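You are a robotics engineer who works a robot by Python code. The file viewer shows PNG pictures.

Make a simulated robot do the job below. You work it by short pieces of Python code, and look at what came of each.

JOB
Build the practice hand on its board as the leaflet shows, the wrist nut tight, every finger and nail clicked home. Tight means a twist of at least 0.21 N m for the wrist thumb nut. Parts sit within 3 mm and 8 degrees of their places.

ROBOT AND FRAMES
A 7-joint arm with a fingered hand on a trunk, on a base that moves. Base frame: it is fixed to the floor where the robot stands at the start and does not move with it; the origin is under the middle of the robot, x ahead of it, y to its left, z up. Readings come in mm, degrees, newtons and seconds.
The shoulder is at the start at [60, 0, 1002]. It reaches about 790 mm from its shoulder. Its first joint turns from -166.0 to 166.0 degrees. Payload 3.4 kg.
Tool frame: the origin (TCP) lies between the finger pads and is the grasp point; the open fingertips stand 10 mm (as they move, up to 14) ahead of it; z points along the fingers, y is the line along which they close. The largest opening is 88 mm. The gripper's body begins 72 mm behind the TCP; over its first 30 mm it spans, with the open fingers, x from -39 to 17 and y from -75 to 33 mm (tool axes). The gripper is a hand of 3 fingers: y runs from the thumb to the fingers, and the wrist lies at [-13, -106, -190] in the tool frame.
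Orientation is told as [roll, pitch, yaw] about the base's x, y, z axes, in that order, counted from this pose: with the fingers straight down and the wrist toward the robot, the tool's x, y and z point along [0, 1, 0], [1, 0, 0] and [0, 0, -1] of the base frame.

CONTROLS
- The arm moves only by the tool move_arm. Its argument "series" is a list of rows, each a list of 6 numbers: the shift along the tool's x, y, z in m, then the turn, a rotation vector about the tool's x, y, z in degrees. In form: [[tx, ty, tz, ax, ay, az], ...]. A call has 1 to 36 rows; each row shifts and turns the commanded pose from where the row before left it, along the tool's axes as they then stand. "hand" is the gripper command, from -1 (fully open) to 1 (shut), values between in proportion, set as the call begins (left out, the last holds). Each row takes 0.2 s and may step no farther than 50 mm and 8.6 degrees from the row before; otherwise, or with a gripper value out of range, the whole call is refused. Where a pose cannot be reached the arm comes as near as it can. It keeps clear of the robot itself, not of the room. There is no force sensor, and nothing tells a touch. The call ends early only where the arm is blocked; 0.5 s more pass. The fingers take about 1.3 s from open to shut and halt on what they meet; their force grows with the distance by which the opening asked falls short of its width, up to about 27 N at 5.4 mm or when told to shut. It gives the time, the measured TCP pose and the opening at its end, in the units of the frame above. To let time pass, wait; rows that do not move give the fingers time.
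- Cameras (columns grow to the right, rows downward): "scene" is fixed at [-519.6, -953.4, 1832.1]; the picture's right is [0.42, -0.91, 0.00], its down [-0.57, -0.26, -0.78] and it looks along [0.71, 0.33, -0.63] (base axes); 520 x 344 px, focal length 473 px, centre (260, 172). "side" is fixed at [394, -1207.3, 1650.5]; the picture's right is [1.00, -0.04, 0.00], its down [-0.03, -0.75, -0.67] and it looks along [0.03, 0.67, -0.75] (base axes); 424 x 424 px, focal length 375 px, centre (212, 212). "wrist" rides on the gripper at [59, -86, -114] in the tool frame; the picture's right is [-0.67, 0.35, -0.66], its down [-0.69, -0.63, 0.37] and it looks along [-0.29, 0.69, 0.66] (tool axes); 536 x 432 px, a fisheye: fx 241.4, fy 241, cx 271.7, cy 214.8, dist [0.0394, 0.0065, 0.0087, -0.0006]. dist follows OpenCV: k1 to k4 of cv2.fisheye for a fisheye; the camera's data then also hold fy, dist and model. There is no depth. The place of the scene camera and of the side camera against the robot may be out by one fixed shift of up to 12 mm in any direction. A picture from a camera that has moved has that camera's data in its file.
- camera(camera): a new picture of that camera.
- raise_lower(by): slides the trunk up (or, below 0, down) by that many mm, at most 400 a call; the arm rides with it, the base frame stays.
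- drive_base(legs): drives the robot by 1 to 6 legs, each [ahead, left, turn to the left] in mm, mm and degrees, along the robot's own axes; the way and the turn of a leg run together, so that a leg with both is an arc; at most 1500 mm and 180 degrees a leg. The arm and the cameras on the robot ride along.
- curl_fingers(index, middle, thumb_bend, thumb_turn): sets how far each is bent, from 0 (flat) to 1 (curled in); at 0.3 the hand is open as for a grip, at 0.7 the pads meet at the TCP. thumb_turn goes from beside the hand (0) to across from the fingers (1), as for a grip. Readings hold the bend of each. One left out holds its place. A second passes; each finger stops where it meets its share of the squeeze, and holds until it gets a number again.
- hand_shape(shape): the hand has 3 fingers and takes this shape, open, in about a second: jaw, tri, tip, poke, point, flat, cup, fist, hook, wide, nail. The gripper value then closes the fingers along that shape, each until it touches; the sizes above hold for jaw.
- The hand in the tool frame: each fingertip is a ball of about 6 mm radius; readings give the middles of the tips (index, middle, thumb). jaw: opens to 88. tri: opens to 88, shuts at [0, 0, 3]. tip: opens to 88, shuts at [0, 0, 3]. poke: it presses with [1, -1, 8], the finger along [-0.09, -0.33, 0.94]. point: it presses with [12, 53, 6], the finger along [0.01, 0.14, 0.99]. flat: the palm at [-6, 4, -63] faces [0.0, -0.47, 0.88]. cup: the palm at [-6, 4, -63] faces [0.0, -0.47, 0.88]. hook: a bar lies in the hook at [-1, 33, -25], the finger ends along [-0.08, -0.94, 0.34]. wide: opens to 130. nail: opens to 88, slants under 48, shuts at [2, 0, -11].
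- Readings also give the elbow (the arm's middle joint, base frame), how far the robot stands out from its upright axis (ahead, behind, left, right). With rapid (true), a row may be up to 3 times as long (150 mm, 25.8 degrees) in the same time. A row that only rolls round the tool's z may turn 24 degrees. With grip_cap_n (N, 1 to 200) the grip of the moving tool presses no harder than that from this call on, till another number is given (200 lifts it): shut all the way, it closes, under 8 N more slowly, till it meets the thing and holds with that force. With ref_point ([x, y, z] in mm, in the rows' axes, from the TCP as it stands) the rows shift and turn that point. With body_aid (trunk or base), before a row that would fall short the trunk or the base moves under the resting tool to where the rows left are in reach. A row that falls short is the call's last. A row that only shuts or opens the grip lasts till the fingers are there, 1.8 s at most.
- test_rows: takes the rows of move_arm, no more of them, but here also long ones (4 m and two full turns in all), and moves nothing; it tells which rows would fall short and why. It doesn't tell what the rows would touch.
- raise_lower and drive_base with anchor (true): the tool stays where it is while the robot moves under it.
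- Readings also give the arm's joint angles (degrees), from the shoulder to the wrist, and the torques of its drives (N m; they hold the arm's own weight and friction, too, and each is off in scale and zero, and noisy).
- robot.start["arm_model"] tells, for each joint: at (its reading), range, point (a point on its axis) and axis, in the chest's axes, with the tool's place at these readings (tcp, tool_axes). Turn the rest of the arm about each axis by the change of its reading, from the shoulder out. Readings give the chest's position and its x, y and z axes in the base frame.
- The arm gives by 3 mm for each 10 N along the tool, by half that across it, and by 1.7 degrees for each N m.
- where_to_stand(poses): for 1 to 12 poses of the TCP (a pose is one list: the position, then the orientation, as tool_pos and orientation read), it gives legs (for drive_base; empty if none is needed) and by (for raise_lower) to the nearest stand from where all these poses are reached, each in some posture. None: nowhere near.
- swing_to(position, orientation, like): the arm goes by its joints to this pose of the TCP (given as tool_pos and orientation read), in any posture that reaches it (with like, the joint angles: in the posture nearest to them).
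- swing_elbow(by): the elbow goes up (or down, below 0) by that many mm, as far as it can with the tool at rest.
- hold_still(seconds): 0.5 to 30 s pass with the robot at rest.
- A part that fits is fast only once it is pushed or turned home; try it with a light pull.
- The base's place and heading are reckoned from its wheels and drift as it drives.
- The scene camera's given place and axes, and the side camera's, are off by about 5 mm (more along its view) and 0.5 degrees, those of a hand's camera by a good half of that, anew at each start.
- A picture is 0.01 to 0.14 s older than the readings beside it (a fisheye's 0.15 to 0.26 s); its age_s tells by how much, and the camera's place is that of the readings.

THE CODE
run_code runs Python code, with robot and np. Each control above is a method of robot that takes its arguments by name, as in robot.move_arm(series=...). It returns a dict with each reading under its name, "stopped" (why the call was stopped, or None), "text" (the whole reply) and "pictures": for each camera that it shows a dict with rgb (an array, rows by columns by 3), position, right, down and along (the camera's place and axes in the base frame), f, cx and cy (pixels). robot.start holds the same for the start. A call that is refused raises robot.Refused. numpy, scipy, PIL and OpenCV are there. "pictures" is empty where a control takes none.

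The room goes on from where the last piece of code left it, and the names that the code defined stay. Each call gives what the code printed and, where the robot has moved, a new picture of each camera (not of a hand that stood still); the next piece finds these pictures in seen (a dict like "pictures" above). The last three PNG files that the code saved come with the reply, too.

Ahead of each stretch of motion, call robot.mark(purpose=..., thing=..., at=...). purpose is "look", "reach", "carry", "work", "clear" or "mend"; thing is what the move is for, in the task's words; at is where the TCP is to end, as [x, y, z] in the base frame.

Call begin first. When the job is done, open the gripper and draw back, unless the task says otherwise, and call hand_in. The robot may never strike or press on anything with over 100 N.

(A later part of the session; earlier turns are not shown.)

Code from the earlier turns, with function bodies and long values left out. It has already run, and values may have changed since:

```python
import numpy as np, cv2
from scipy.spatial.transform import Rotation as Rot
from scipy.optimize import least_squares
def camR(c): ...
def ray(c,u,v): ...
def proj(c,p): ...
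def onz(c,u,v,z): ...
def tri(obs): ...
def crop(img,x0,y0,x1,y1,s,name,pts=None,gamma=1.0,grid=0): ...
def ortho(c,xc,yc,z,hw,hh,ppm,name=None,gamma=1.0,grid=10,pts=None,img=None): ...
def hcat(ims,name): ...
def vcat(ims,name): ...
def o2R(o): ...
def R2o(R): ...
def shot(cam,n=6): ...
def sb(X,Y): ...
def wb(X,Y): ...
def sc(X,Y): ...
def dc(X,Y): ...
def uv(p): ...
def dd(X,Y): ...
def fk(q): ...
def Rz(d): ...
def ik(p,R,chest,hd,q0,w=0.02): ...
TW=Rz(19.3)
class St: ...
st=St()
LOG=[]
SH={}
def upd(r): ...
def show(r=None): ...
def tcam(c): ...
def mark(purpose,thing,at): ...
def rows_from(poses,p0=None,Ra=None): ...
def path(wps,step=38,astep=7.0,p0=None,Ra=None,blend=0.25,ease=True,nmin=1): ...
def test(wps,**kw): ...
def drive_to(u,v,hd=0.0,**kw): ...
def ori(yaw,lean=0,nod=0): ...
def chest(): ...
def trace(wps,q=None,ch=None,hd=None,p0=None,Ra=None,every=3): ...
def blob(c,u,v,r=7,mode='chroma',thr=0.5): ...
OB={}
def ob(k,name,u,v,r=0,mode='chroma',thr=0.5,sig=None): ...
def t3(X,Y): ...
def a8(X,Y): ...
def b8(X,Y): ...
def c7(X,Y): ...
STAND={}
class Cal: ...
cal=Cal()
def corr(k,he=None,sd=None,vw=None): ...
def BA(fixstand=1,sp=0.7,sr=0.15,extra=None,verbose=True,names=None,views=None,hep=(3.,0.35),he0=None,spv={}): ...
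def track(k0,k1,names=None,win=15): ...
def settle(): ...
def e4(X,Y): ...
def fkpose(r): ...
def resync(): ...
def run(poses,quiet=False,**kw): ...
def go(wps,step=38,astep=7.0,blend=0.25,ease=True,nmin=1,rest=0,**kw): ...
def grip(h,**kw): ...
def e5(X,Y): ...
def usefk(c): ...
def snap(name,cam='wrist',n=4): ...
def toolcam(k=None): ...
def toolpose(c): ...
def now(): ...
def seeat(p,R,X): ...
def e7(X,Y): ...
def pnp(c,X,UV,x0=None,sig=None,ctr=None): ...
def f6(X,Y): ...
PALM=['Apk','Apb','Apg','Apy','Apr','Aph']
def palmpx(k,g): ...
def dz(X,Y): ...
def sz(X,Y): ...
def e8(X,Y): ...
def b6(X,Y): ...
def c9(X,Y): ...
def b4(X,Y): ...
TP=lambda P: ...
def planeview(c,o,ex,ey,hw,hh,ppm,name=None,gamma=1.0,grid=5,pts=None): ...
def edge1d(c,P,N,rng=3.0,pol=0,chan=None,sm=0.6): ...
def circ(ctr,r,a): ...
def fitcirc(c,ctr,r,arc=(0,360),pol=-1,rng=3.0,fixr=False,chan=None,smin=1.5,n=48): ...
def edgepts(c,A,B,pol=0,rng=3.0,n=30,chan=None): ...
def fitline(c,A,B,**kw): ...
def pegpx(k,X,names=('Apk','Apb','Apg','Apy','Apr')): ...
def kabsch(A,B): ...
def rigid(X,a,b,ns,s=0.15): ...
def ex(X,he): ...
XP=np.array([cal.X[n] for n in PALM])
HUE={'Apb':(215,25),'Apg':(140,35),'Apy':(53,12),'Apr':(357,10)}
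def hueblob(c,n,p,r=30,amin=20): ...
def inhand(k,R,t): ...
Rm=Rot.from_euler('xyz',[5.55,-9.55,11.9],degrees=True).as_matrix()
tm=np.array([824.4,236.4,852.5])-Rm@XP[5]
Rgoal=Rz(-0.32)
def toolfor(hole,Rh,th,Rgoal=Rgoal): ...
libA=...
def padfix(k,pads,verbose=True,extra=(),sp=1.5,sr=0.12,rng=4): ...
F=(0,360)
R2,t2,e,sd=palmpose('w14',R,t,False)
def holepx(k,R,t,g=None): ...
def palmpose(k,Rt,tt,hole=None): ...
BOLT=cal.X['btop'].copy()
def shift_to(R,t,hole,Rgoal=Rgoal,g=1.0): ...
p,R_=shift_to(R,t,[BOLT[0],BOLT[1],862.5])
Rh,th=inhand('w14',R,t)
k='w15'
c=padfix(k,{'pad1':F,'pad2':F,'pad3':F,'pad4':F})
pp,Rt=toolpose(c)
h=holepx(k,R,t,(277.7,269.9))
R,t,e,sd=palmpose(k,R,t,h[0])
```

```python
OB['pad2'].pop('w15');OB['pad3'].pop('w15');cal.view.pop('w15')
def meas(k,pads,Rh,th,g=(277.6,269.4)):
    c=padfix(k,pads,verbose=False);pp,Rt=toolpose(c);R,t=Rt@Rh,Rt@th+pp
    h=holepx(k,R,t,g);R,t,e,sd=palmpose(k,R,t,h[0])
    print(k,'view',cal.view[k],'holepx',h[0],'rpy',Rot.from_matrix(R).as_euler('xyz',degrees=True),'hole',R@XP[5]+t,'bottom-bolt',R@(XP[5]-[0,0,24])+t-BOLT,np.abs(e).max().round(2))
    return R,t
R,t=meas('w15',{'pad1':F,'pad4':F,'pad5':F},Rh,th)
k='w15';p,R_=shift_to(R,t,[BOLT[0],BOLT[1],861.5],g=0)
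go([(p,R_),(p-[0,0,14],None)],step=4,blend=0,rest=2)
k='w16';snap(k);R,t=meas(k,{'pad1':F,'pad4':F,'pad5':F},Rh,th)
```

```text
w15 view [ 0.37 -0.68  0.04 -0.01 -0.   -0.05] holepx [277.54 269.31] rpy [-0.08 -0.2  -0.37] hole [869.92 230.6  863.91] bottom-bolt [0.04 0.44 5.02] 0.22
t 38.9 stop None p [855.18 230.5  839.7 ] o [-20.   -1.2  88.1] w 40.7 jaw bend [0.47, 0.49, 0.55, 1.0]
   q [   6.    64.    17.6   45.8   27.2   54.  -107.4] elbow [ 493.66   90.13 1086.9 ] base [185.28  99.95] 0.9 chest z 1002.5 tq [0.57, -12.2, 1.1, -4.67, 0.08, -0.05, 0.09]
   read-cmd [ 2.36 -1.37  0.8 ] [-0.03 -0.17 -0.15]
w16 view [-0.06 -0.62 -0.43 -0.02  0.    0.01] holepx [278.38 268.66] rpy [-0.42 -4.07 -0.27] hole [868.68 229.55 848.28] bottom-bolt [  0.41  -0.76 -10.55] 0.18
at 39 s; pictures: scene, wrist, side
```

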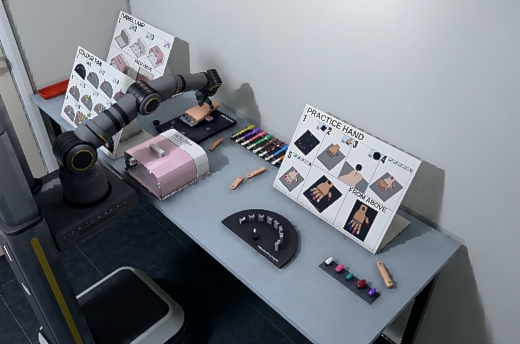

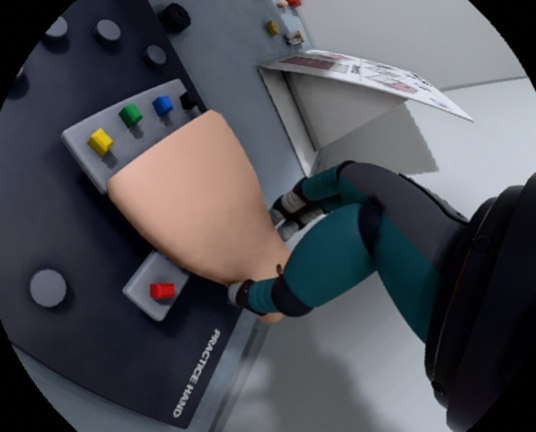

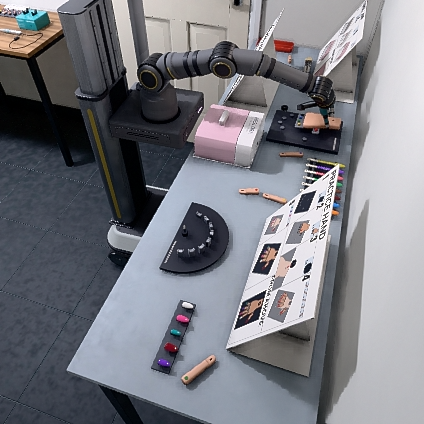

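```python
Rh,th=inhand('w16',R,t)
piv=R@(XP[5]-[0,0,19])+t;pt=toolpose(corr(k))[0]
dR=Rot.from_rotvec(Rot.from_matrix(Rgoal@R.T).as_rotvec()*1.1).as_matrix()
p1=st.cp+(piv+dR@(pt-piv))-pt+[0,-0.3,0];print(piv,p1-st.cp)
go([(p1,dR@st.cR),(p1-[0,0,11],None)],step=4,astep=2,blend=0,rest=2)
k='w17';snap(k);R,t=meas(k,{'pad1':F,'pad4':F,'pad5':F},Rh,th,(278.3,268.7))
```

```text
[870.02 229.4  829.33] [ 1.01 -0.4   1.07]
t 40.8 stop None p [855.31 231.93 828.3 ] o [-15.3  -1.4  88. ] w 40.0 jaw bend [0.47, 0.48, 0.55, 0.99]
   q [   3.3   72.9   15.7   30.3   25.6   63.6 -101.5] elbow [ 504.67   98.01 1048.4 ] base [185.28  99.95] 0.9 chest z 1002.4 tq [0.62, -14.56, 1.21, -5.14, 0.41, 0.0, 0.08]
   read-cmd [ 1.49  0.45 -0.67] [-0.17  0.05 -0.1 ]
w17 view [-0.15 -0.37  0.22  0.01 -0.01  0.02] holepx [277.03 268.49] rpy [-0.09  1.74 -0.43] hole [870.46 229.58 835.02] bottom-bolt [ -0.23  -0.58 -23.87] 0.17
at 41 s; pictures: scene, wrist, side
```

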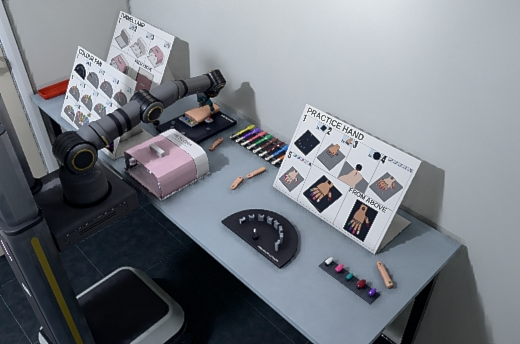

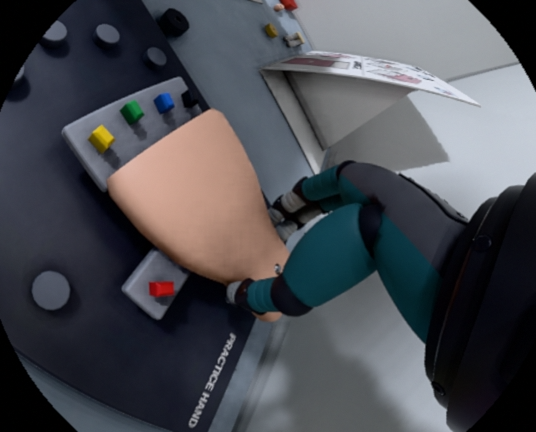

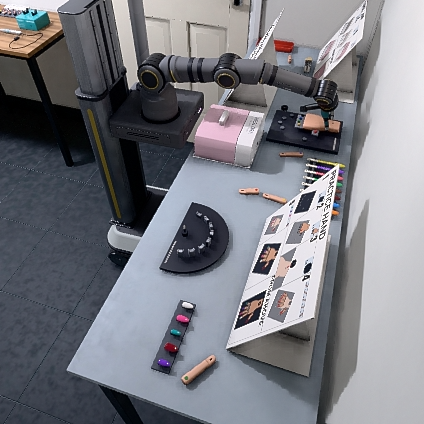

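```python
R2,t2,e,sd=palmpose('w17',R,t,None);print(Rot.from_matrix(R2).as_euler('xyz',degrees=True),R2@XP[5]+t2,R2@XP[2]+t2)
Rh,th=inhand('w17',R,t)
dR=Rot.from_euler('y',-1.2,degrees=True).as_matrix()
go([(st.cp+[0,0,-12.5],dR@st.cR)],step=3.5,blend=0,rest=2)
k='w18';snap(k);c=padfix(k,{'pad1':F,'pad4':F,'pad5':F},verbose=False);pp,Rt=toolpose(c);R,t=Rt@Rh,Rt@th+pp
R,t,e,sd=palmpose(k,R,t,None);print(Rot.from_matrix(R).as_euler('xyz',degrees=True),XP@R.T+t,e)
crop(c['rgb'],20,20,330,400,3,'a.png',gamma=0.6)
```

```text
[-0.22  2.18 -0.24] [870.51 229.94 834.16] [748.85 222.54 825.24]
t 42.5 stop None p [855.41 231.64 818.7 ] o [-16.6  -1.6  88.1] w 39.9 jaw bend [0.47, 0.48, 0.55, 1.0]
   q [   4.3   71.5   16.6   35.5   26.3   59.6 -104.4] elbow [ 502.66   97.09 1054.1 ] base [185.28  99.95] 0.9 chest z 1002.5 tq [0.84, -11.82, 0.88, -3.6, -0.03, 0.23, 0.11]
   read-cmd [1.59 0.17 2.23] [-0.01 -0.06 -0.04]
[-0.13  0.15 -0.25] [[756.7  264.39 810.86]
 [752.26 244.01 811.01]
 [748.67 222.42 810.95]
 [752.13 200.83 811.04]
 [816.71 175.86 810.94]
 [869.94 229.78 824.18]] [[ 0.04 -0.04]
 [-0.12  0.06]
 [ 0.09 -0.04]
 [-0.01  0.02]]
at 43 s; pictures: scene, wrist, side, a.png
```

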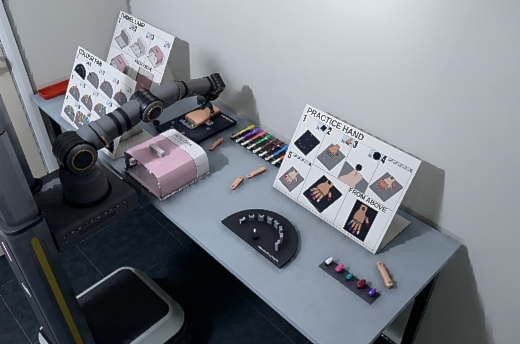

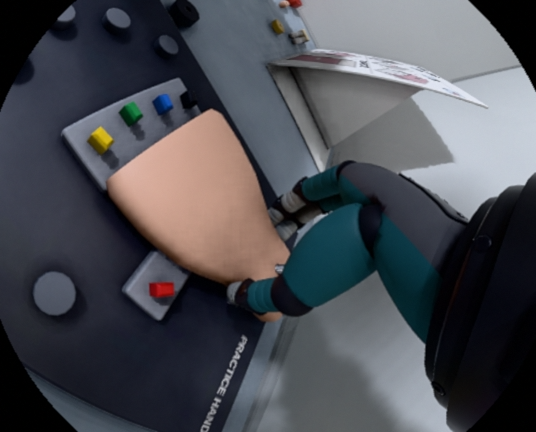

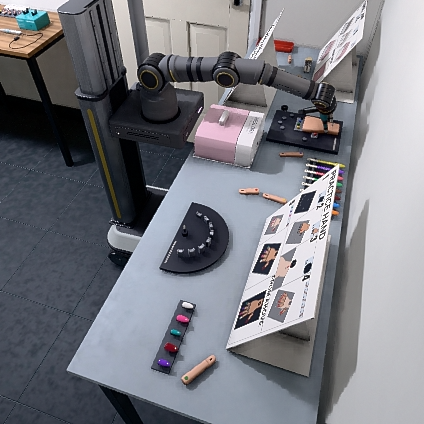

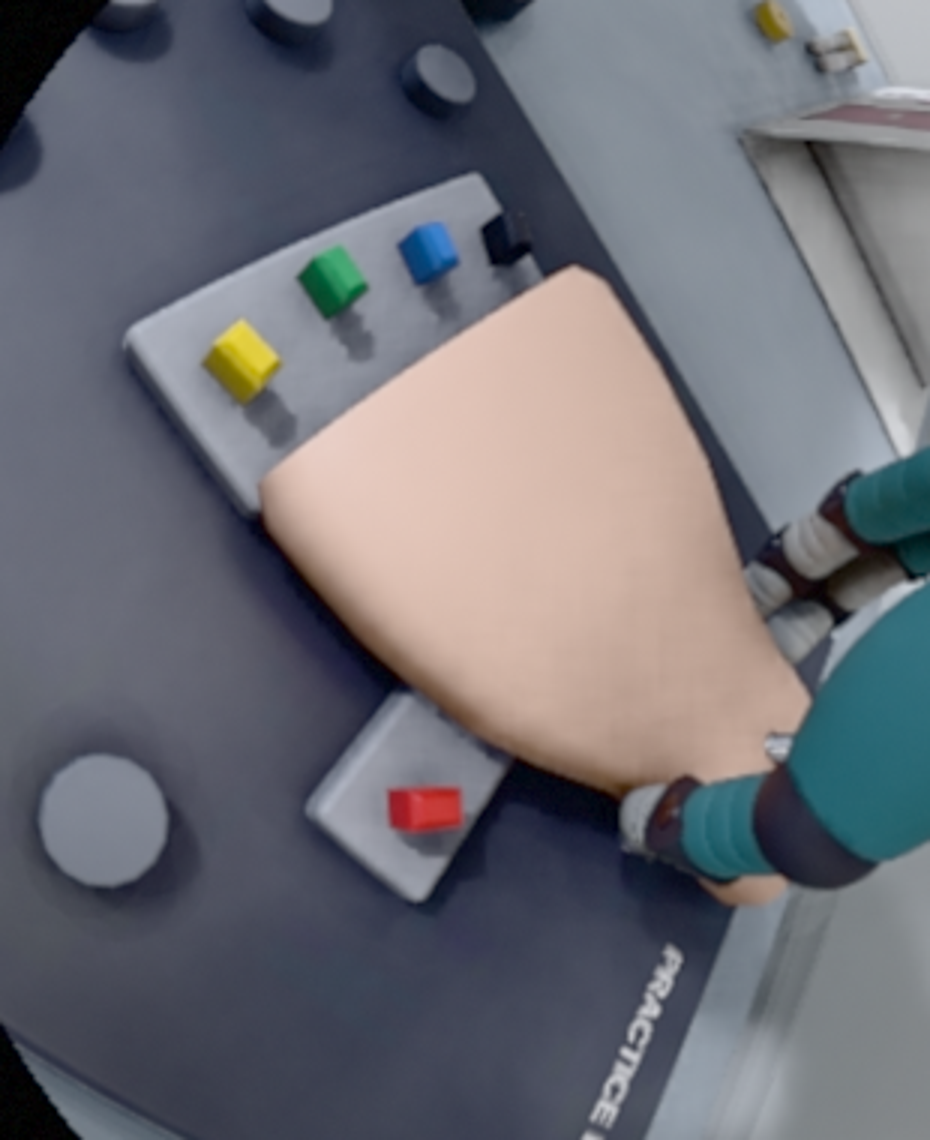

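```python
RP,tP=R.copy(),t.copy()
ims=[]
for k in('w8','w9','w14','w15'):
    c=corr(k);p=proj(c,[678.5,350.6,790]).round();ims.append(crop(c['rgb'],p[0]-24,p[1]-24,p[0]+24,p[1]+24,8,None,gamma=0.45,grid=10))
hcat(ims,'a.png')
c=corr('w8');crop(c['rgb'],0,0,330,160,4,'b.png',gamma=0.8,grid=10)
for k,px in(('w8',(73,93)),('w8',(222,45)),('w9',(109,22)),('w9',(275,71))): print(k,onz(corr(k),*px,783))
```

```text
w8 [608.5  342.69 783.  ]
w8 [612.31 604.81 783.  ]
w9 [616.22 257.97 783.  ]
w9 [625.6  683.06 783.  ]
at 43 s; pictures: a.png, b.png
```

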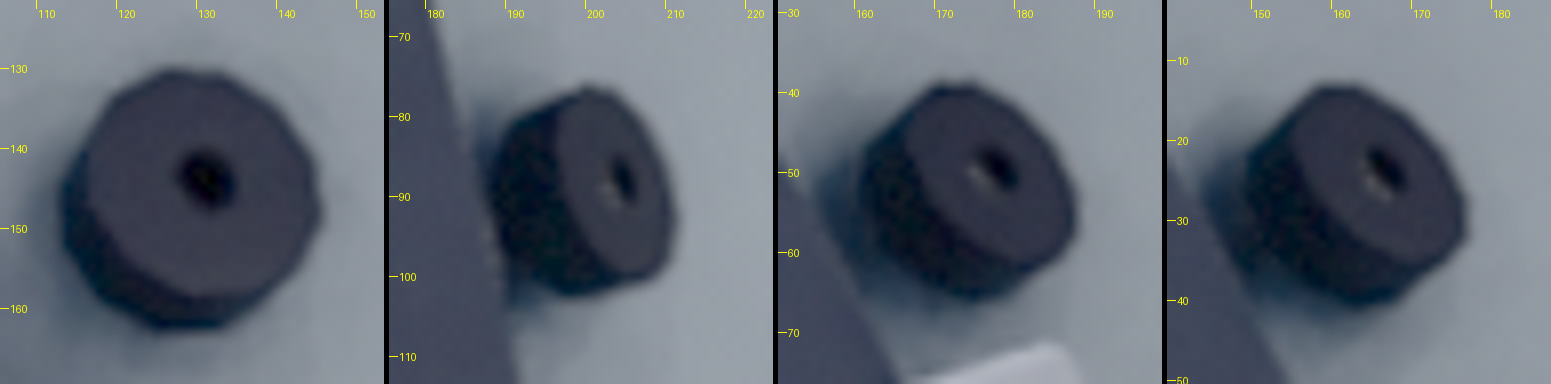

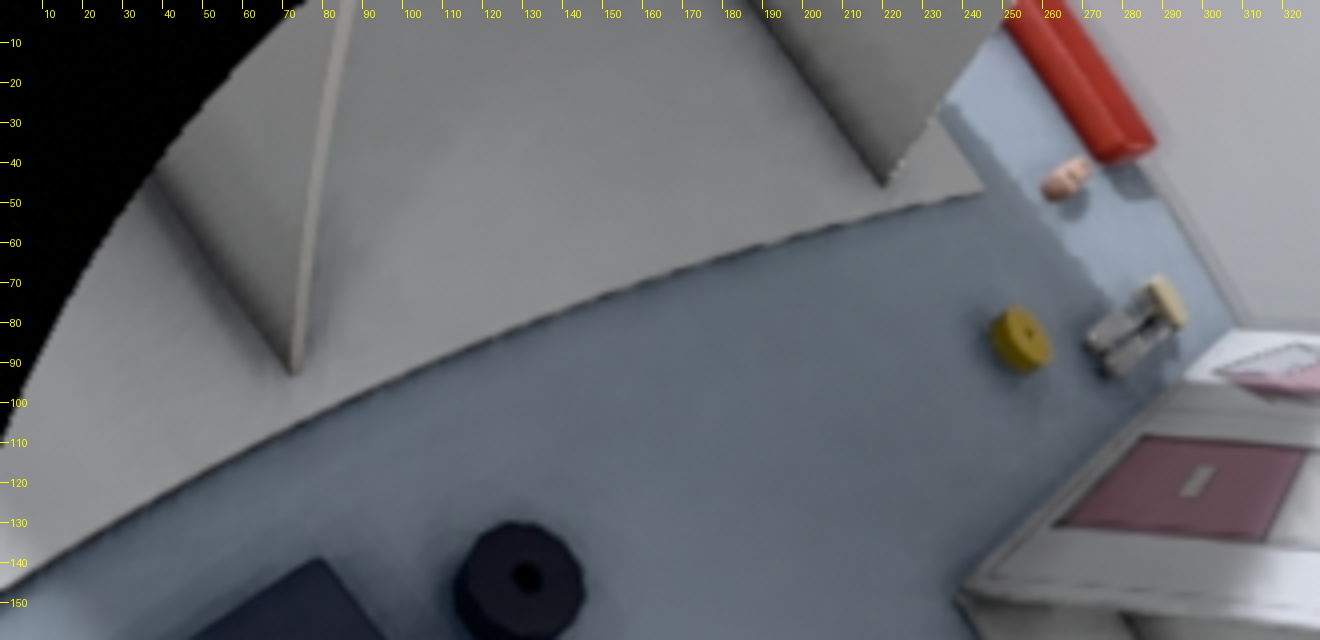

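```python
for k_,p in dict(w8=(131.2,143.8),w9=(204.2,88.3),w14=(177.3,49.7),w15=(166.2,24.1)).items(): ob(k_,'nuth',*p,sig=0.3)
NT,e=tri([(corr(k_),*o[0]) for k_,o in OB['nuth'].items()]);print(NT,e)
print(fitcirc(corr('w8'),NT,13,(-60,130),pol=1))
print(fitcirc(corr('w14'),[NT[0],NT[1],781],13,(190,330),pol=1,fixr=True))
libB=r'''
def rect(a,b,c,n=30):
    s,t=np.meshgrid(np.linspace(0,1,n),np.linspace(0,1,n));a,b,c=[np.array(x,float) for x in(a,b,c)]
    return (a+s[...,None]*(b-a)+t[...,None]*(c-a)).reshape(-1,3)
OBS={'fanleaf':np.vstack([rect([418,258,781],[425,685,781],[575,258,1048],45),rect([608,343,781],[545,343,1000],[440,343,800],12)[:12],rect([612,605,781],[550,605,1000],[440,605,800],12)[:12]]),
'leaf':rect([724,-247,781],[718,-672,781],[874,-250,1047],45),'tunleaf':rect([752,467,781],[758,890,781],[905,467,1046],45),
'lamp':np.vstack([rect([415,0,885],[620,0,885],[415,150,885]),rect([415,-30,868],[620,-30,868],[415,180,868]),rect([485,40,903],[505,40,903],[485,110,903],8)])}
def segd(P,a,b):
    d=b-a;t=np.clip((P-a)@d/(d@d),0,1);return np.linalg.norm(P-a-t[:,None]*d,axis=1).min()
def clear(p,R,pts):
    segs={'upper':(pts[1],pts[3],52),'fore':(pts[3],pts[5],45),'wrist':(pts[5],p+R@[-13,-60,-125],48),'cam':(p+R@[59,-86,-114],p+R@[45,-95,-135],24),'hand':(p+R@[-10,-50,-100],p+R@[-5,15,-70],30)}
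    return min((segd(P,a,b)-r,s,o) for o,P in OBS.items() for s,(a,b,r) in segs.items())
def check(wps,q=None,ch=None,hd=None,p0=None,Ra=None,**kw):
    q=st.q.copy() if q is None else q
    if ch is None: ch,hd=chest()
    out=[];em=0
    for p,R in path(wps,p0=st.cp if p0 is None else p0,Ra=st.cR if Ra is None else Ra,**kw):
        q,e,pts=ik(p,R,ch,hd,q);out.append((clear(p,R,pts),p.round().tolist()));em=max(em,e)
    m=min(out);print('min clearance %.0f'%m[0][0],m[0][1:],'at',m[1],'| end %.0f'%out[-1][0][0],out[-1][0][1:],'ik err %.1f'%em,'q',q.round(),'elbow',pts[3].round())
    return q
def actual(): 
    p,R=now();ch,hd=chest();_,_,pts,_=fk(st.q);print('clearance now',clear(p,R,pts@Rz(hd).T+ch))
'''
open('libB.py','w').write(libB);exec(libB)
for y in(90,100,110):
    check([([835,240,870],ori(92,14)),([690,345,850],ori(y,3)),([NT[0],NT[1],792],ori(y))])
```

```text
[678.24 349.76 795.1 ] [0.09 0.28 0.29 0.09]
(array([678.44, 349.25, 795.1 ]), np.float64(14.046352250816451), np.float64(0.11973499616253741), np.int64(37))
(array([678.01, 346.94, 781.  ]), 13, np.float64(0.28995919382482105), np.int64(48))
min clearance 21 ('fore', 'fanleaf') at [678.0, 350.0, 792.0] | end 21 ('fore', 'fanleaf') ik err 0.0 q [ -2.  48.  21.  85.  31.  42. -96.] elbow [ 460.  123. 1155.]
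min clearance 25 ('fore', 'fanleaf') at [678.0, 350.0, 792.0] | end 25 ('fore', 'fanleaf') ik err 0.0 q [  -3.   51.   21.   79.   27.   51. -101.] elbow [ 469.  127. 1141.]
min clearance 25 ('fore', 'fanleaf') at [678.0, 350.0, 792.0] | end 25 ('fore', 'fanleaf') ik err 0.0 q [  -4.   55.   21.   72.   24.   59. -106.] elbow [ 477.  132. 1125.]
at 43 s; pictures: none, as the robot has not moved
```

```python
NT=np.array([678.35,349.45,795.1])
mark('clear','palm',[848,233,862])
grip(-0.4,quiet=True)
go([(st.cp+[-6,0,44],None)],step=22,quiet=True)
mark('reach','wrist thumb nut',[NT[0],NT[1],791])
go([([770,290,868],ori(96,8)),([NT[0]+2,NT[1]+1,832],ori(105))],step=32,rest=2,hand=0.14);settle();actual();print(st.r['fingertips'])
c=snap('w19');c=corr('w19')
crop(c['rgb'],20,60,400,432,3,'a.png',gamma=0.6,grid=20,pts=proj(c,np.array([cal.X[n] for n in('pad1','pad2','pad3','pad4','pad5','btop','boardlf')]+[NT]+list(XP@RP.T+tP))))
```

```text
t 47.6 stop None p [680.5  352.31 832.3 ] o [  0.2   0.  104.9] w 38.0 jaw bend [0.53, 0.53, 0.51, 1.0]
   q [ -2.7  49.3  21.8  73.7  24.1  59.5 -99.3] elbow [ 460.8   129.79 1147.5 ] base [185.28  99.95] 0.9 chest z 1002.5 tq [-0.5, -11.08, 1.93, -4.82, 0.33, 0.15, 0.06]
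   read-cmd [0.15 1.86 0.3 ] [-0.05  0.19 -0.1 ]
clearance now (np.float64(31.407677357903054), 'fore', 'fanleaf')
[[4.6, 23.9, 3.5], [-9.0, 25.4, 2.6], [-0.1, -25.7, 1.8]]
at 48 s; pictures: scene, wrist, side, a.png
```

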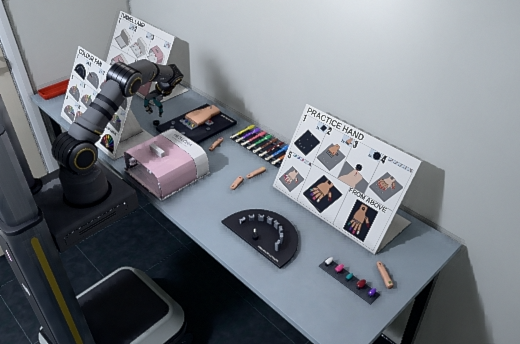

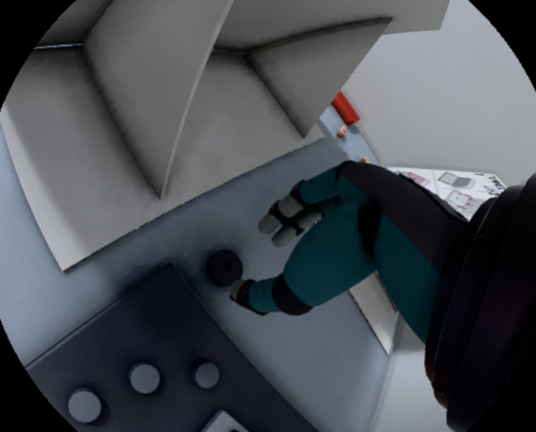

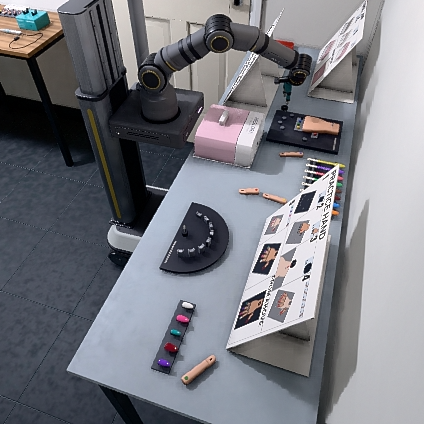

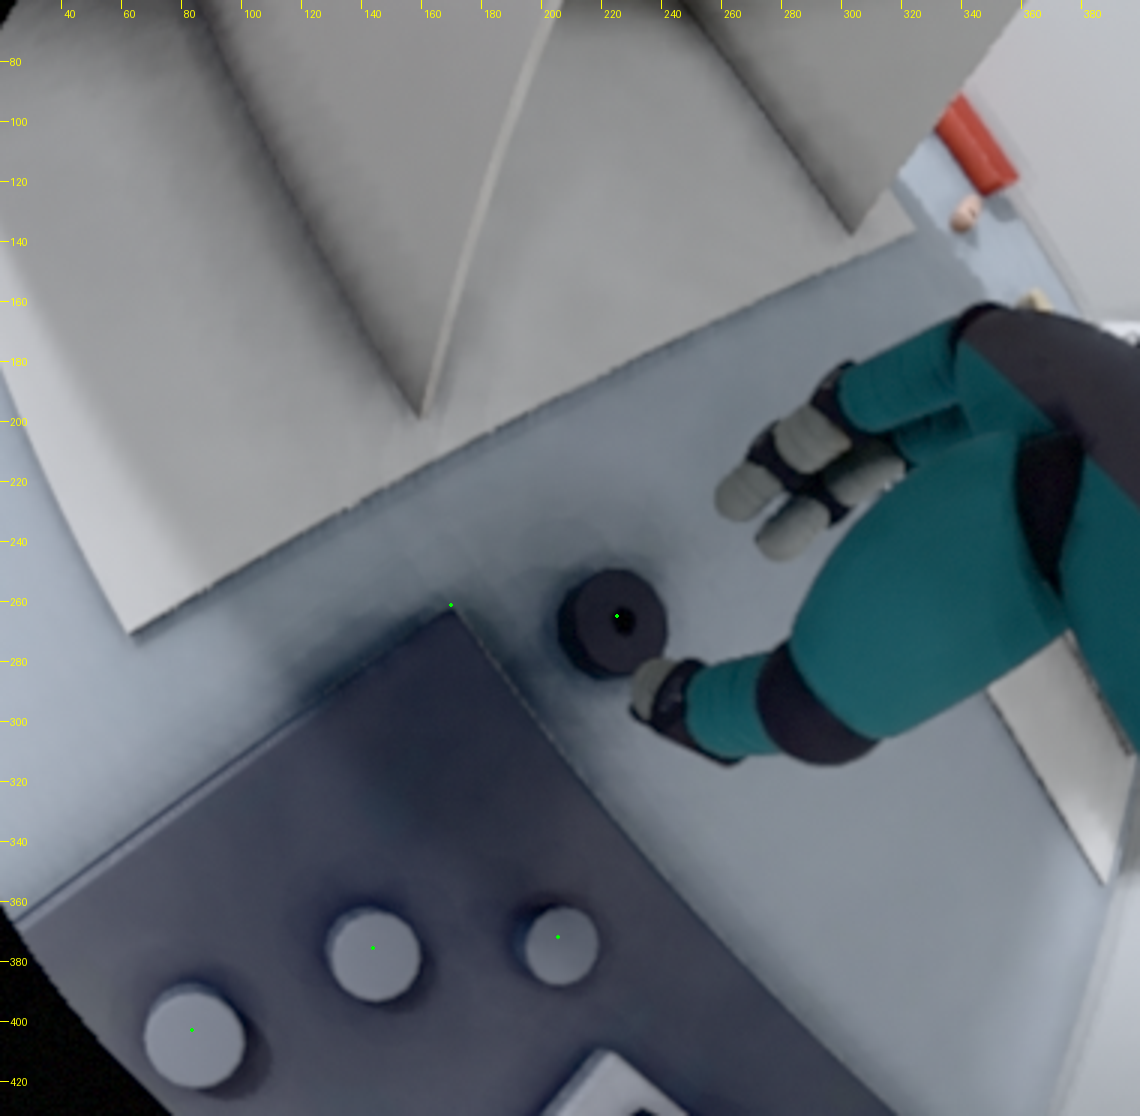

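```python
c=padfix('w19',{'pad3':F,'pad4':F,'pad5':F})
ob('w19','nuth',227.6,266.6,sig=0.3);print(onz(c,227.6,266.6,795.1),toolpose(c)[0],st.cp)
ims=[]
for k in('w19','w9','w4','w8'):
    tp=np.array(SH[k]['r']['fingertips']);tc=toolcam();P=proj(tc,tp);pts=[]
    for x,p in zip(tp,P):
        r=241.4*6/np.linalg.norm(x-tc['position']);pts+=[p]+[p+r*np.array([np.cos(a),np.sin(a)]) for a in np.linspace(0,6.28,24)]
    m=P[:2].mean(0).round();a=crop(SH[k]['rgb'],m[0]-24,m[1]-24,m[0]+24,m[1]+24,8,None,gamma=0.6,pts=pts,grid=10)
    m=P[2].round();b=crop(SH[k]['rgb'],m[0]-24,m[1]-24,m[0]+24,m[1]+24,8,None,gamma=0.6,pts=pts,grid=10);ims.append(vcat([a,b],None))
hcat(ims,'a.png')
```

```text
pad3 [ 1.65 -0.95] 7.85 0.09 48
   pad4 [ 1.71 -0.69] 7.89 0.1 48
   pad5 [ 2.15 -0.6 ] 7.84 0.1 48
view w19 [-1.32  0.71 -1.07 -0.01  0.05  0.1 ] res 1.1
[678.61 350.27 795.1 ] [680.52 350.81 832.73] [680.35 350.45 832.  ]
at 48 s; pictures: a.png
```

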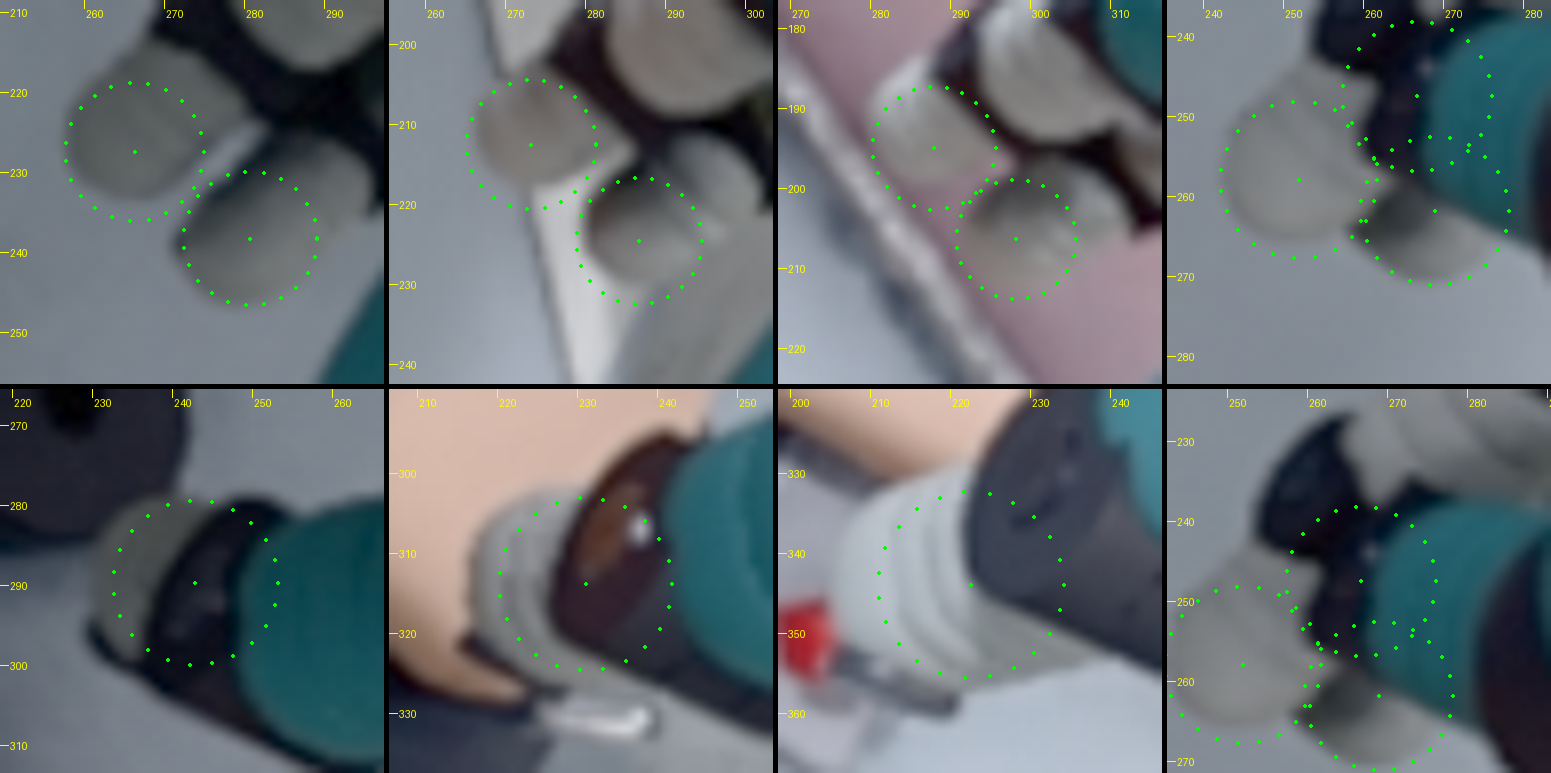

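```python
off=st.cp-toolpose(c)[0]
go([(np.array([676.9,350.2,791.3])+off,None)],step=16,rest=2)
c=snap('w20');c=padfix('w20',{'pad4':F,'pad5':F});print(toolpose(c)[0])
grip(1.0,grip_cap_n=12);print(st.r['fingertips'])
c=snap('w21')
hcat([crop(SH[k]['rgb'],200,190,320,320,6,None,gamma=0.5,grid=10) for k in('w20','w21')],'a.png')
```

```text
t 49.9 stop None p [676.83 350.39 791.5 ] o [  0.2   0.2 105. ] w 35.7 jaw bend [0.53, 0.53, 0.54, 1.0]
   q [  -3.6   53.3   20.2   74.8   25.6   55.3 -103.2] elbow [ 470.33  131.01 1133.  ] base [185.24 100.05] 0.9 chest z 1002.9 tq [0.88, -10.55, 0.72, -4.09, -0.15, 0.19, 0.03]
   read-cmd [0.1  0.56 0.93] [-0.24  0.14 -0.  ]
   pad4 [1.27 0.75] 7.91 0.1 48
   pad5 [1.79 0.87] 7.88 0.1 48
view w20 [-0.74 -0.71 -0.97 -0.05  0.05  0.16] res 1.3
[677.47 350.2  791.03]
t 51.3 stop None p [676.5 348.9 790.2] o [  0.1   0.  105. ] w 21.9 jaw bend [0.62, 0.6, 0.6, 1.0]
   q [  -3.4   53.4   20.2   74.9   25.7   55.3 -103.4] elbow [ 470.33  131.01 1133.  ] base [185.28  99.95] 0.9 chest z 1002.8 tq [-0.26, -11.61, 2.3, -4.58, 0.36, 0.08, 0.02]
   read-cmd [-0.22 -0.94 -0.37] [-0.03  0.1  -0.  ]
[[6.5, 14.5, 3.1], [-9.7, 17.0, 3.1], [-0.3, -16.4, 1.9]]
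at 51 s; pictures: scene, wrist, side, a.png
```

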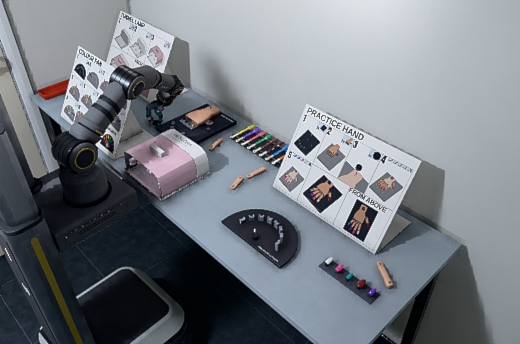

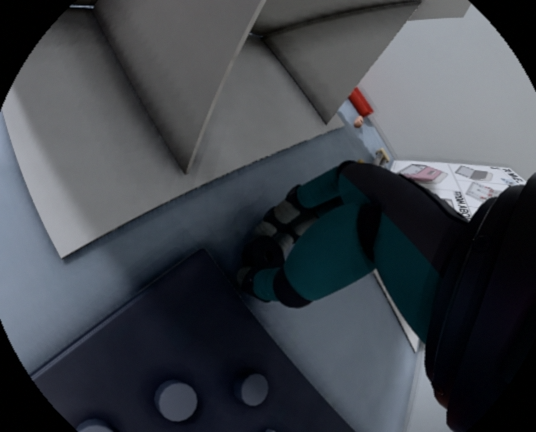

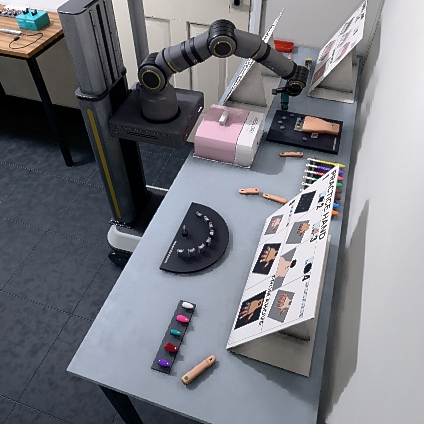

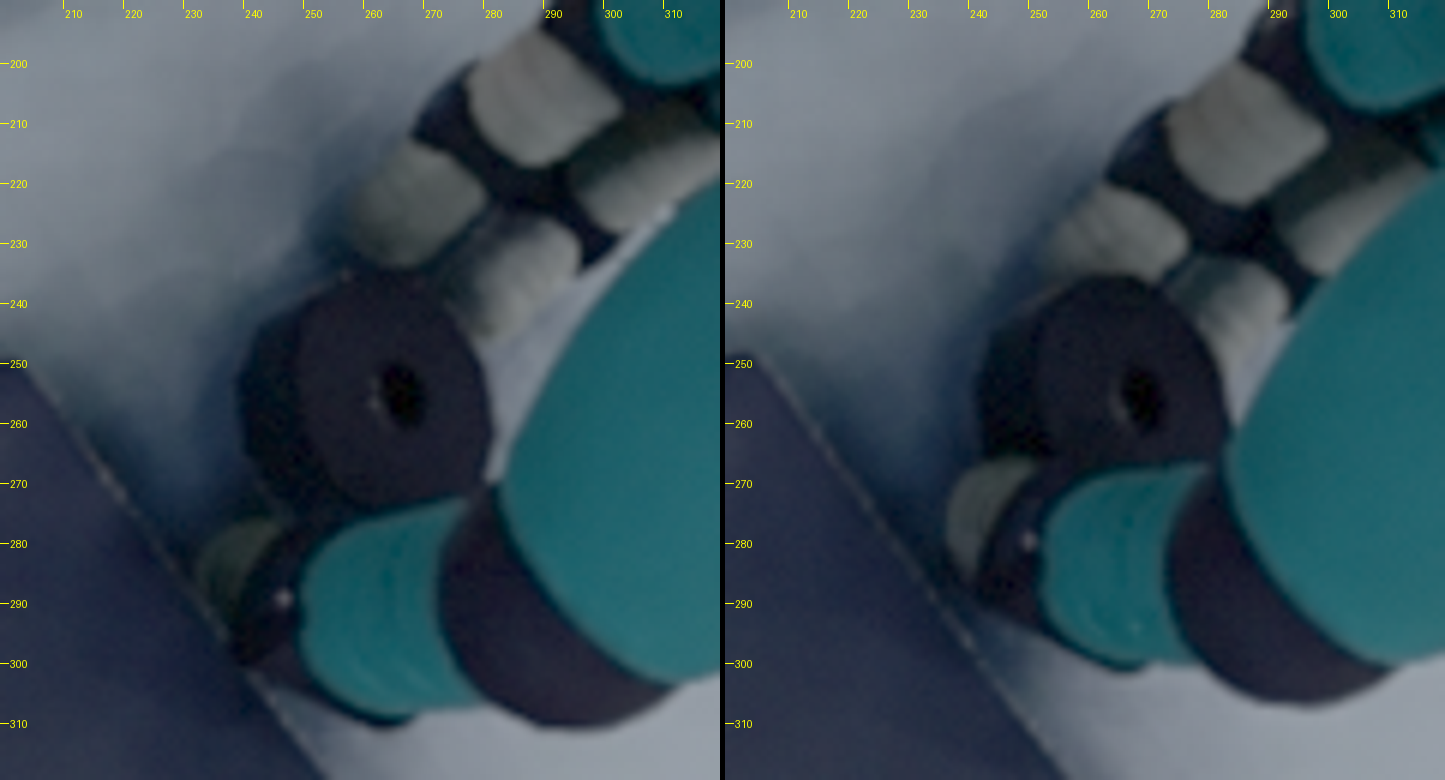

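```python
def nutpx(k,g=(267.8,255.5),ztool=-4.2):
    tc=toolcam(k);tc['rgb']=255*(tc['rgb']/255)**0.5
    h=onz(tc,*g,ztool);return fitcirc(tc,h,3.1,(0,360),pol=1,rng=2,smin=0.8),[fitcirc(tc,h,13.9,a,pol=1,rng=2,fixr=True,smin=1.5) for a in((60,200),)]
c=padfix('w21',{'pad4':F,'pad5':F},verbose=False);pp,Rt=toolpose(c);print(pp,Rt.T@(onz(c,267.8,255.5,795.1)-pp))
zt=pp[2]-795.1;print(nutpx('w20',(265.2,255.5),zt),nutpx('w21',ztool=zt))
ch,hd=chest();ch2=ch+[32,0,75]
for y in(70,65,60,-25,-35,-45):
    q,e,pts=ik(np.array([870,230,838]),ori(y),ch2,hd,np.array([5,60,18,45,25,55,-60.]));print(y,q.round(),round(e,1),clear(np.array([870,230,838]),ori(y),pts))
mark('carry','wrist thumb nut',[870,230,846])
upd(robot.raise_lower(by=75));show()
drive_to(217,100,0.9);st.stand=2;resync();actual()
```

```text
[677.58 349.4  790.26] [-1.4  -0.05 -4.85]
((array([-0.79, -0.57, -4.84]), np.float64(3.1926300928041726), np.float64(0.2007414694783061), np.int64(48)), [(array([ 0.24, -1.72, -4.84]), 13.9, np.float64(0.1587558061912434), np.int64(40))]) ((array([-2.36,  0.63, -4.84]), np.float64(2.9736122920903787), np.float64(0.1955891272814824), np.int64(46)), [(array([-1.35, -0.62, -4.84]), 13.9, np.float64(0.18957018927817265), np.int64(43))])
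70 [  3.  80.  17.  29.  21.  60. -80.] 0.0 (np.float64(111.76747562292314), 'fore', 'fanleaf')
65 [  4.  75.  18.  39.  21.  53. -77.] 0.0 (np.float64(119.81476461049587), 'fore', 'fanleaf')
60 [  5.  71.  17.  46.  21.  47. -74.] 0.0 (np.float64(123.57585463260071), 'fore', 'fanleaf')
-25 [-43.  70. -48.  65.  26.  31.  38.] 0.0 (np.float64(8.208561166847055), 'fore', 'fanleaf')
-35 [-43.  73. -49.  59.  20.  39.  54.] 0.0 (np.float64(2.2751329343447253), 'fore', 'fanleaf')
-45 [-40.  76. -46.  51.  12.  49.  69.] 0.0 (np.float64(-2.1086658875326876), 'fore', 'fanleaf')
t 52.8 stop None p [677.28 349.7  865.3 ] o [  0.1   0.  105. ] w 21.9 jaw bend [0.62, 0.6, 0.6, 1.0]
   q [  -3.4   53.2   20.3   75.    25.7   55.3 -103.3] elbow [ 467.9   128.26 1208.7 ] base [185.28  99.95] 0.9 chest z 1075.4 tq [-0.24, -12.1, 2.27, -4.45, 0.38, 0.13, 0.05]
t 54.0 stop None p [709.8  349.44 866.3 ] o [  0.1   0.  105. ] w 21.9 jaw bend [0.62, 0.6, 0.6, 1.0]
   q [  -3.5   53.2   20.3   74.9   25.7   55.4 -103.2] elbow [ 502.35  128.24 1206.5 ] base [215.21  96.77] 1.2 chest z 1076.0 tq [-0.38, -11.28, 2.03, -4.9, 0.34, 0.14, 0.06]
clearance now (np.float64(69.7676564757451), 'fore', 'fanleaf')
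at 54 s; pictures: scene, wrist, side
```

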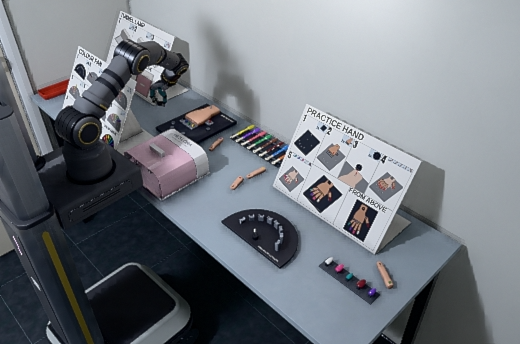

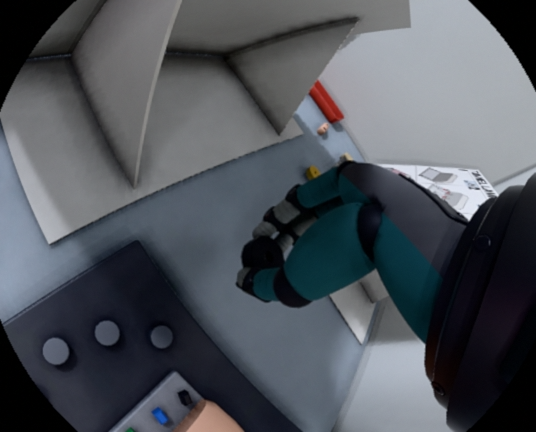

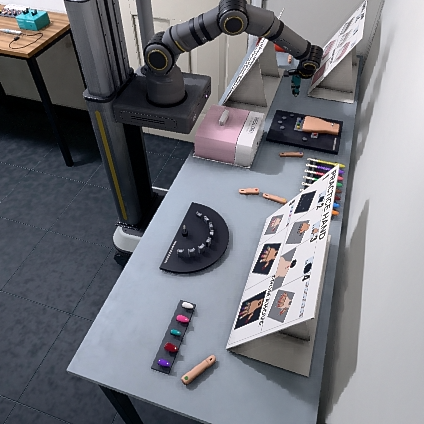

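```python
libC=r'''
def Wc(p,R,r=None):
    r=r or st.r;sd=cal.stand.get(st.stand,np.zeros(3));b=r['robot x, y, heading'];b=TW@np.array([b[0],b[1],0]);Q=Rz(sd[2])
    return b+Q@(p-b)+[sd[0],sd[1],0],Q@R
def upd(r):
    if 'tool_pos' in r:
        st.r=r; st.p,st.R=Wc(TW@np.array(r['tool_pos']),TW@o2R(r['orientation'])); st.q=np.array(r['joint angles'])
        LOG.append({k:v for k,v in r.items() if k not in('pictures','text')})
    return r
def now(): return Wc(*fkpose(st.r))
def chest():
    p,R=Wc(TW@np.array(st.r['chest position']),TW@np.array(st.r['chest axes']).T);return p,np.degrees(np.arctan2(R[1,0],R[0,0]))
def resync(): st.cp,st.cR=now()
def setstand(k):
    """take the view's correction as that of the stand"""
    c=corr(k);v=cal.view.get(k,np.zeros(6));s=STAND[k]
    o=least_squares(lambda x:np.r_[(corr(k,sd=x,vw=np.zeros(6))['position']-c['position'])[:2],Rot.from_matrix(camR(corr(k,sd=x,vw=np.zeros(6)))@camR(c).T).as_rotvec(degrees=True)[2]],cal.stand.get(s,np.zeros(3)))
    old=Wc(np.zeros(3),np.eye(3));cal.stand[s]=o.x;cal.view[k]=np.array([0,0,v[2],v[3],v[4],0]);new=Wc(np.zeros(3),np.eye(3))
    dR=new[1]@old[1].T;st.cp=dR@(st.cp-old[0])+new[0];st.cR=dR@st.cR;upd(st.r);LOG.pop();print('stand',s,o.x)
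def newstand():
    old=cal.stand.get(st.stand,np.zeros(3));st.stand=max(list(cal.stand)+[st.stand])+1;cal.stand[st.stand]=old.copy();upd(st.r);LOG.pop();resync()
def locate(k,pads={},pegs=(),extra=(),sxy=1.5,sz=1.0,sr=0.1,syaw=0.15,verbose=True,rng=4,its=2):
    for it in range(its):
        obs=list(extra);c=corr(k);nm=['x']*len(obs)
        for n,arc in pads.items():
            ct,r,e,m=fitcirc(c,cal.X[n],7.8,arc,rng=rng if it==0 else 2.5,fixr=arc!=(0,360))
            if m>=36 and abs(r-7.8)<0.35 and e<0.3: obs.append((cal.X[n],proj(c,ct),0.15));nm.append(n)
            elif verbose and it==its-1: print('  bad',n,r,e,m)
        for n in pegs:
            p=hueblob(c,'A'+n[1:],proj(c,cal.X[n]),r=22)
            if p is not None: obs.append((cal.X[n],p,0.25));nm.append(n)
        def f(v):
            c=corr(k,vw=v);return np.r_[np.ravel([(proj(c,X)-u)/s for X,u,s in obs]),v/[sxy,sxy,sz,sr,sr,syaw]]
        s=least_squares(f,np.zeros(6),loss='soft_l1',f_scale=2);cal.view[k]=s.x
    c=corr(k)
    for n,(X,u,sg) in zip(nm,obs):
        if n!='x': OB.setdefault(n,{})[k]=(u,sg)
    if verbose: print('view',k,s.x,{n:round(float(np.linalg.norm(proj(c,X)-u)),2) for n,(X,u,sg) in zip(nm,obs)},'tool',toolpose(c)[0],R2o(toolpose(c)[1]))
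    return c
'''
open('libC.py','w').write(libC);exec(libC)
for i,n in enumerate(PALM): cal.X['C'+n[1:]]=RP@XP[i]+tP
cal.stand[2]=np.zeros(3);settle();resync()
snap('w22');c=locate('w22',{'pad3':F,'pad4':F,'pad5':F},['Cpb'],sxy=8,syaw=1.0,rng=6,its=3);setstand('w22')
NUT=np.array([-1.85,0.0,-4.84])
BOLT=np.array([870.0,229.8,834.9])
def nutpose(yaw,zb,off=(0,0)):
    R=ori(yaw);return np.array([BOLT[0]+off[0],BOLT[1]+off[1],zb+14])-R@NUT,R
check([([790,290,878],ori(85)),nutpose(62,852)]+[nutpose(y,832) for y in range(62,-40,-10)])
print(test([([790,290,878],ori(85)),nutpose(62,852),nutpose(62,826)])['text'])
go([([790,290,872],ori(85)),nutpose(62,853)],step=32,rest=2);settle();actual()
snap('w23');c=locate('w23',{'pad1':F,'pad5':F},['Cpb','Cpg','Cpy','Cpr'])
crop(c['rgb'],180,190,320,330,7,'a.png',gamma=0.6,grid=10,pts=list(proj(c,np.array([BOLT,BOLT-[0,0,10.7]])))+[proj(toolcam(),NUT)])
```

```text
view w22 [ 1.29 -0.54 -0.08  0.    0.01  0.04] {'pad3': 0.08, 'pad4': 0.21, 'pad5': 0.12, 'Cpb': 0.19} tool [709.55 349.33 865.99] [  0.26  -0.04 105.06]
stand 2 [ 1.39 -0.84  0.04]
min clearance -12 ('fore', 'fanleaf') at [871.0, 231.0, 841.0] | end -12 ('fore', 'fanleaf') ik err 0.0 q [-46.  80. -62.  56.  36.  46.  51.] elbow [ 477.  269. 1106.]
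every row is in reach
fingertips at the last pose, as now bent (base frame): [[901.0, -54.0, 831.0], [913.0, -64.0, 831.0], [881.0, -80.0, 832.0]]
t 56.5 stop None p [869.21 228.82 864.1 ] o [ 0.    0.   61.94] w 19.6 jaw bend [0.61, 0.61, 0.6, 1.0]
   q [  1.9  67.7   9.6  45.8  29.9  51.3 -76.5] elbow [ 528.28   98.97 1143.9 ] base [215.21  96.77] 1.2 chest z 1076.0 tq [0.0, -14.18, 1.46, -4.83, 0.35, -0.25, -0.01]
   read-cmd [ 0.85 -1.85  1.94] [ 0.    0.   -0.06]
clearance now (np.float64(124.3170464793449), 'fore', 'fanleaf')
view w23 [ 0.88 -1.52 -0.31  0.01  0.01 -0.02] {'pad1': 0.03, 'pad5': 0.06, 'Cpb': 0.15, 'Cpg': 0.22, 'Cpy': 0.06, 'Cpr': 0.27} tool [869.31 228.18 863.81] [-0.06 -0.05 62.07]
at 57 s; pictures: scene, wrist, side, a.png
```

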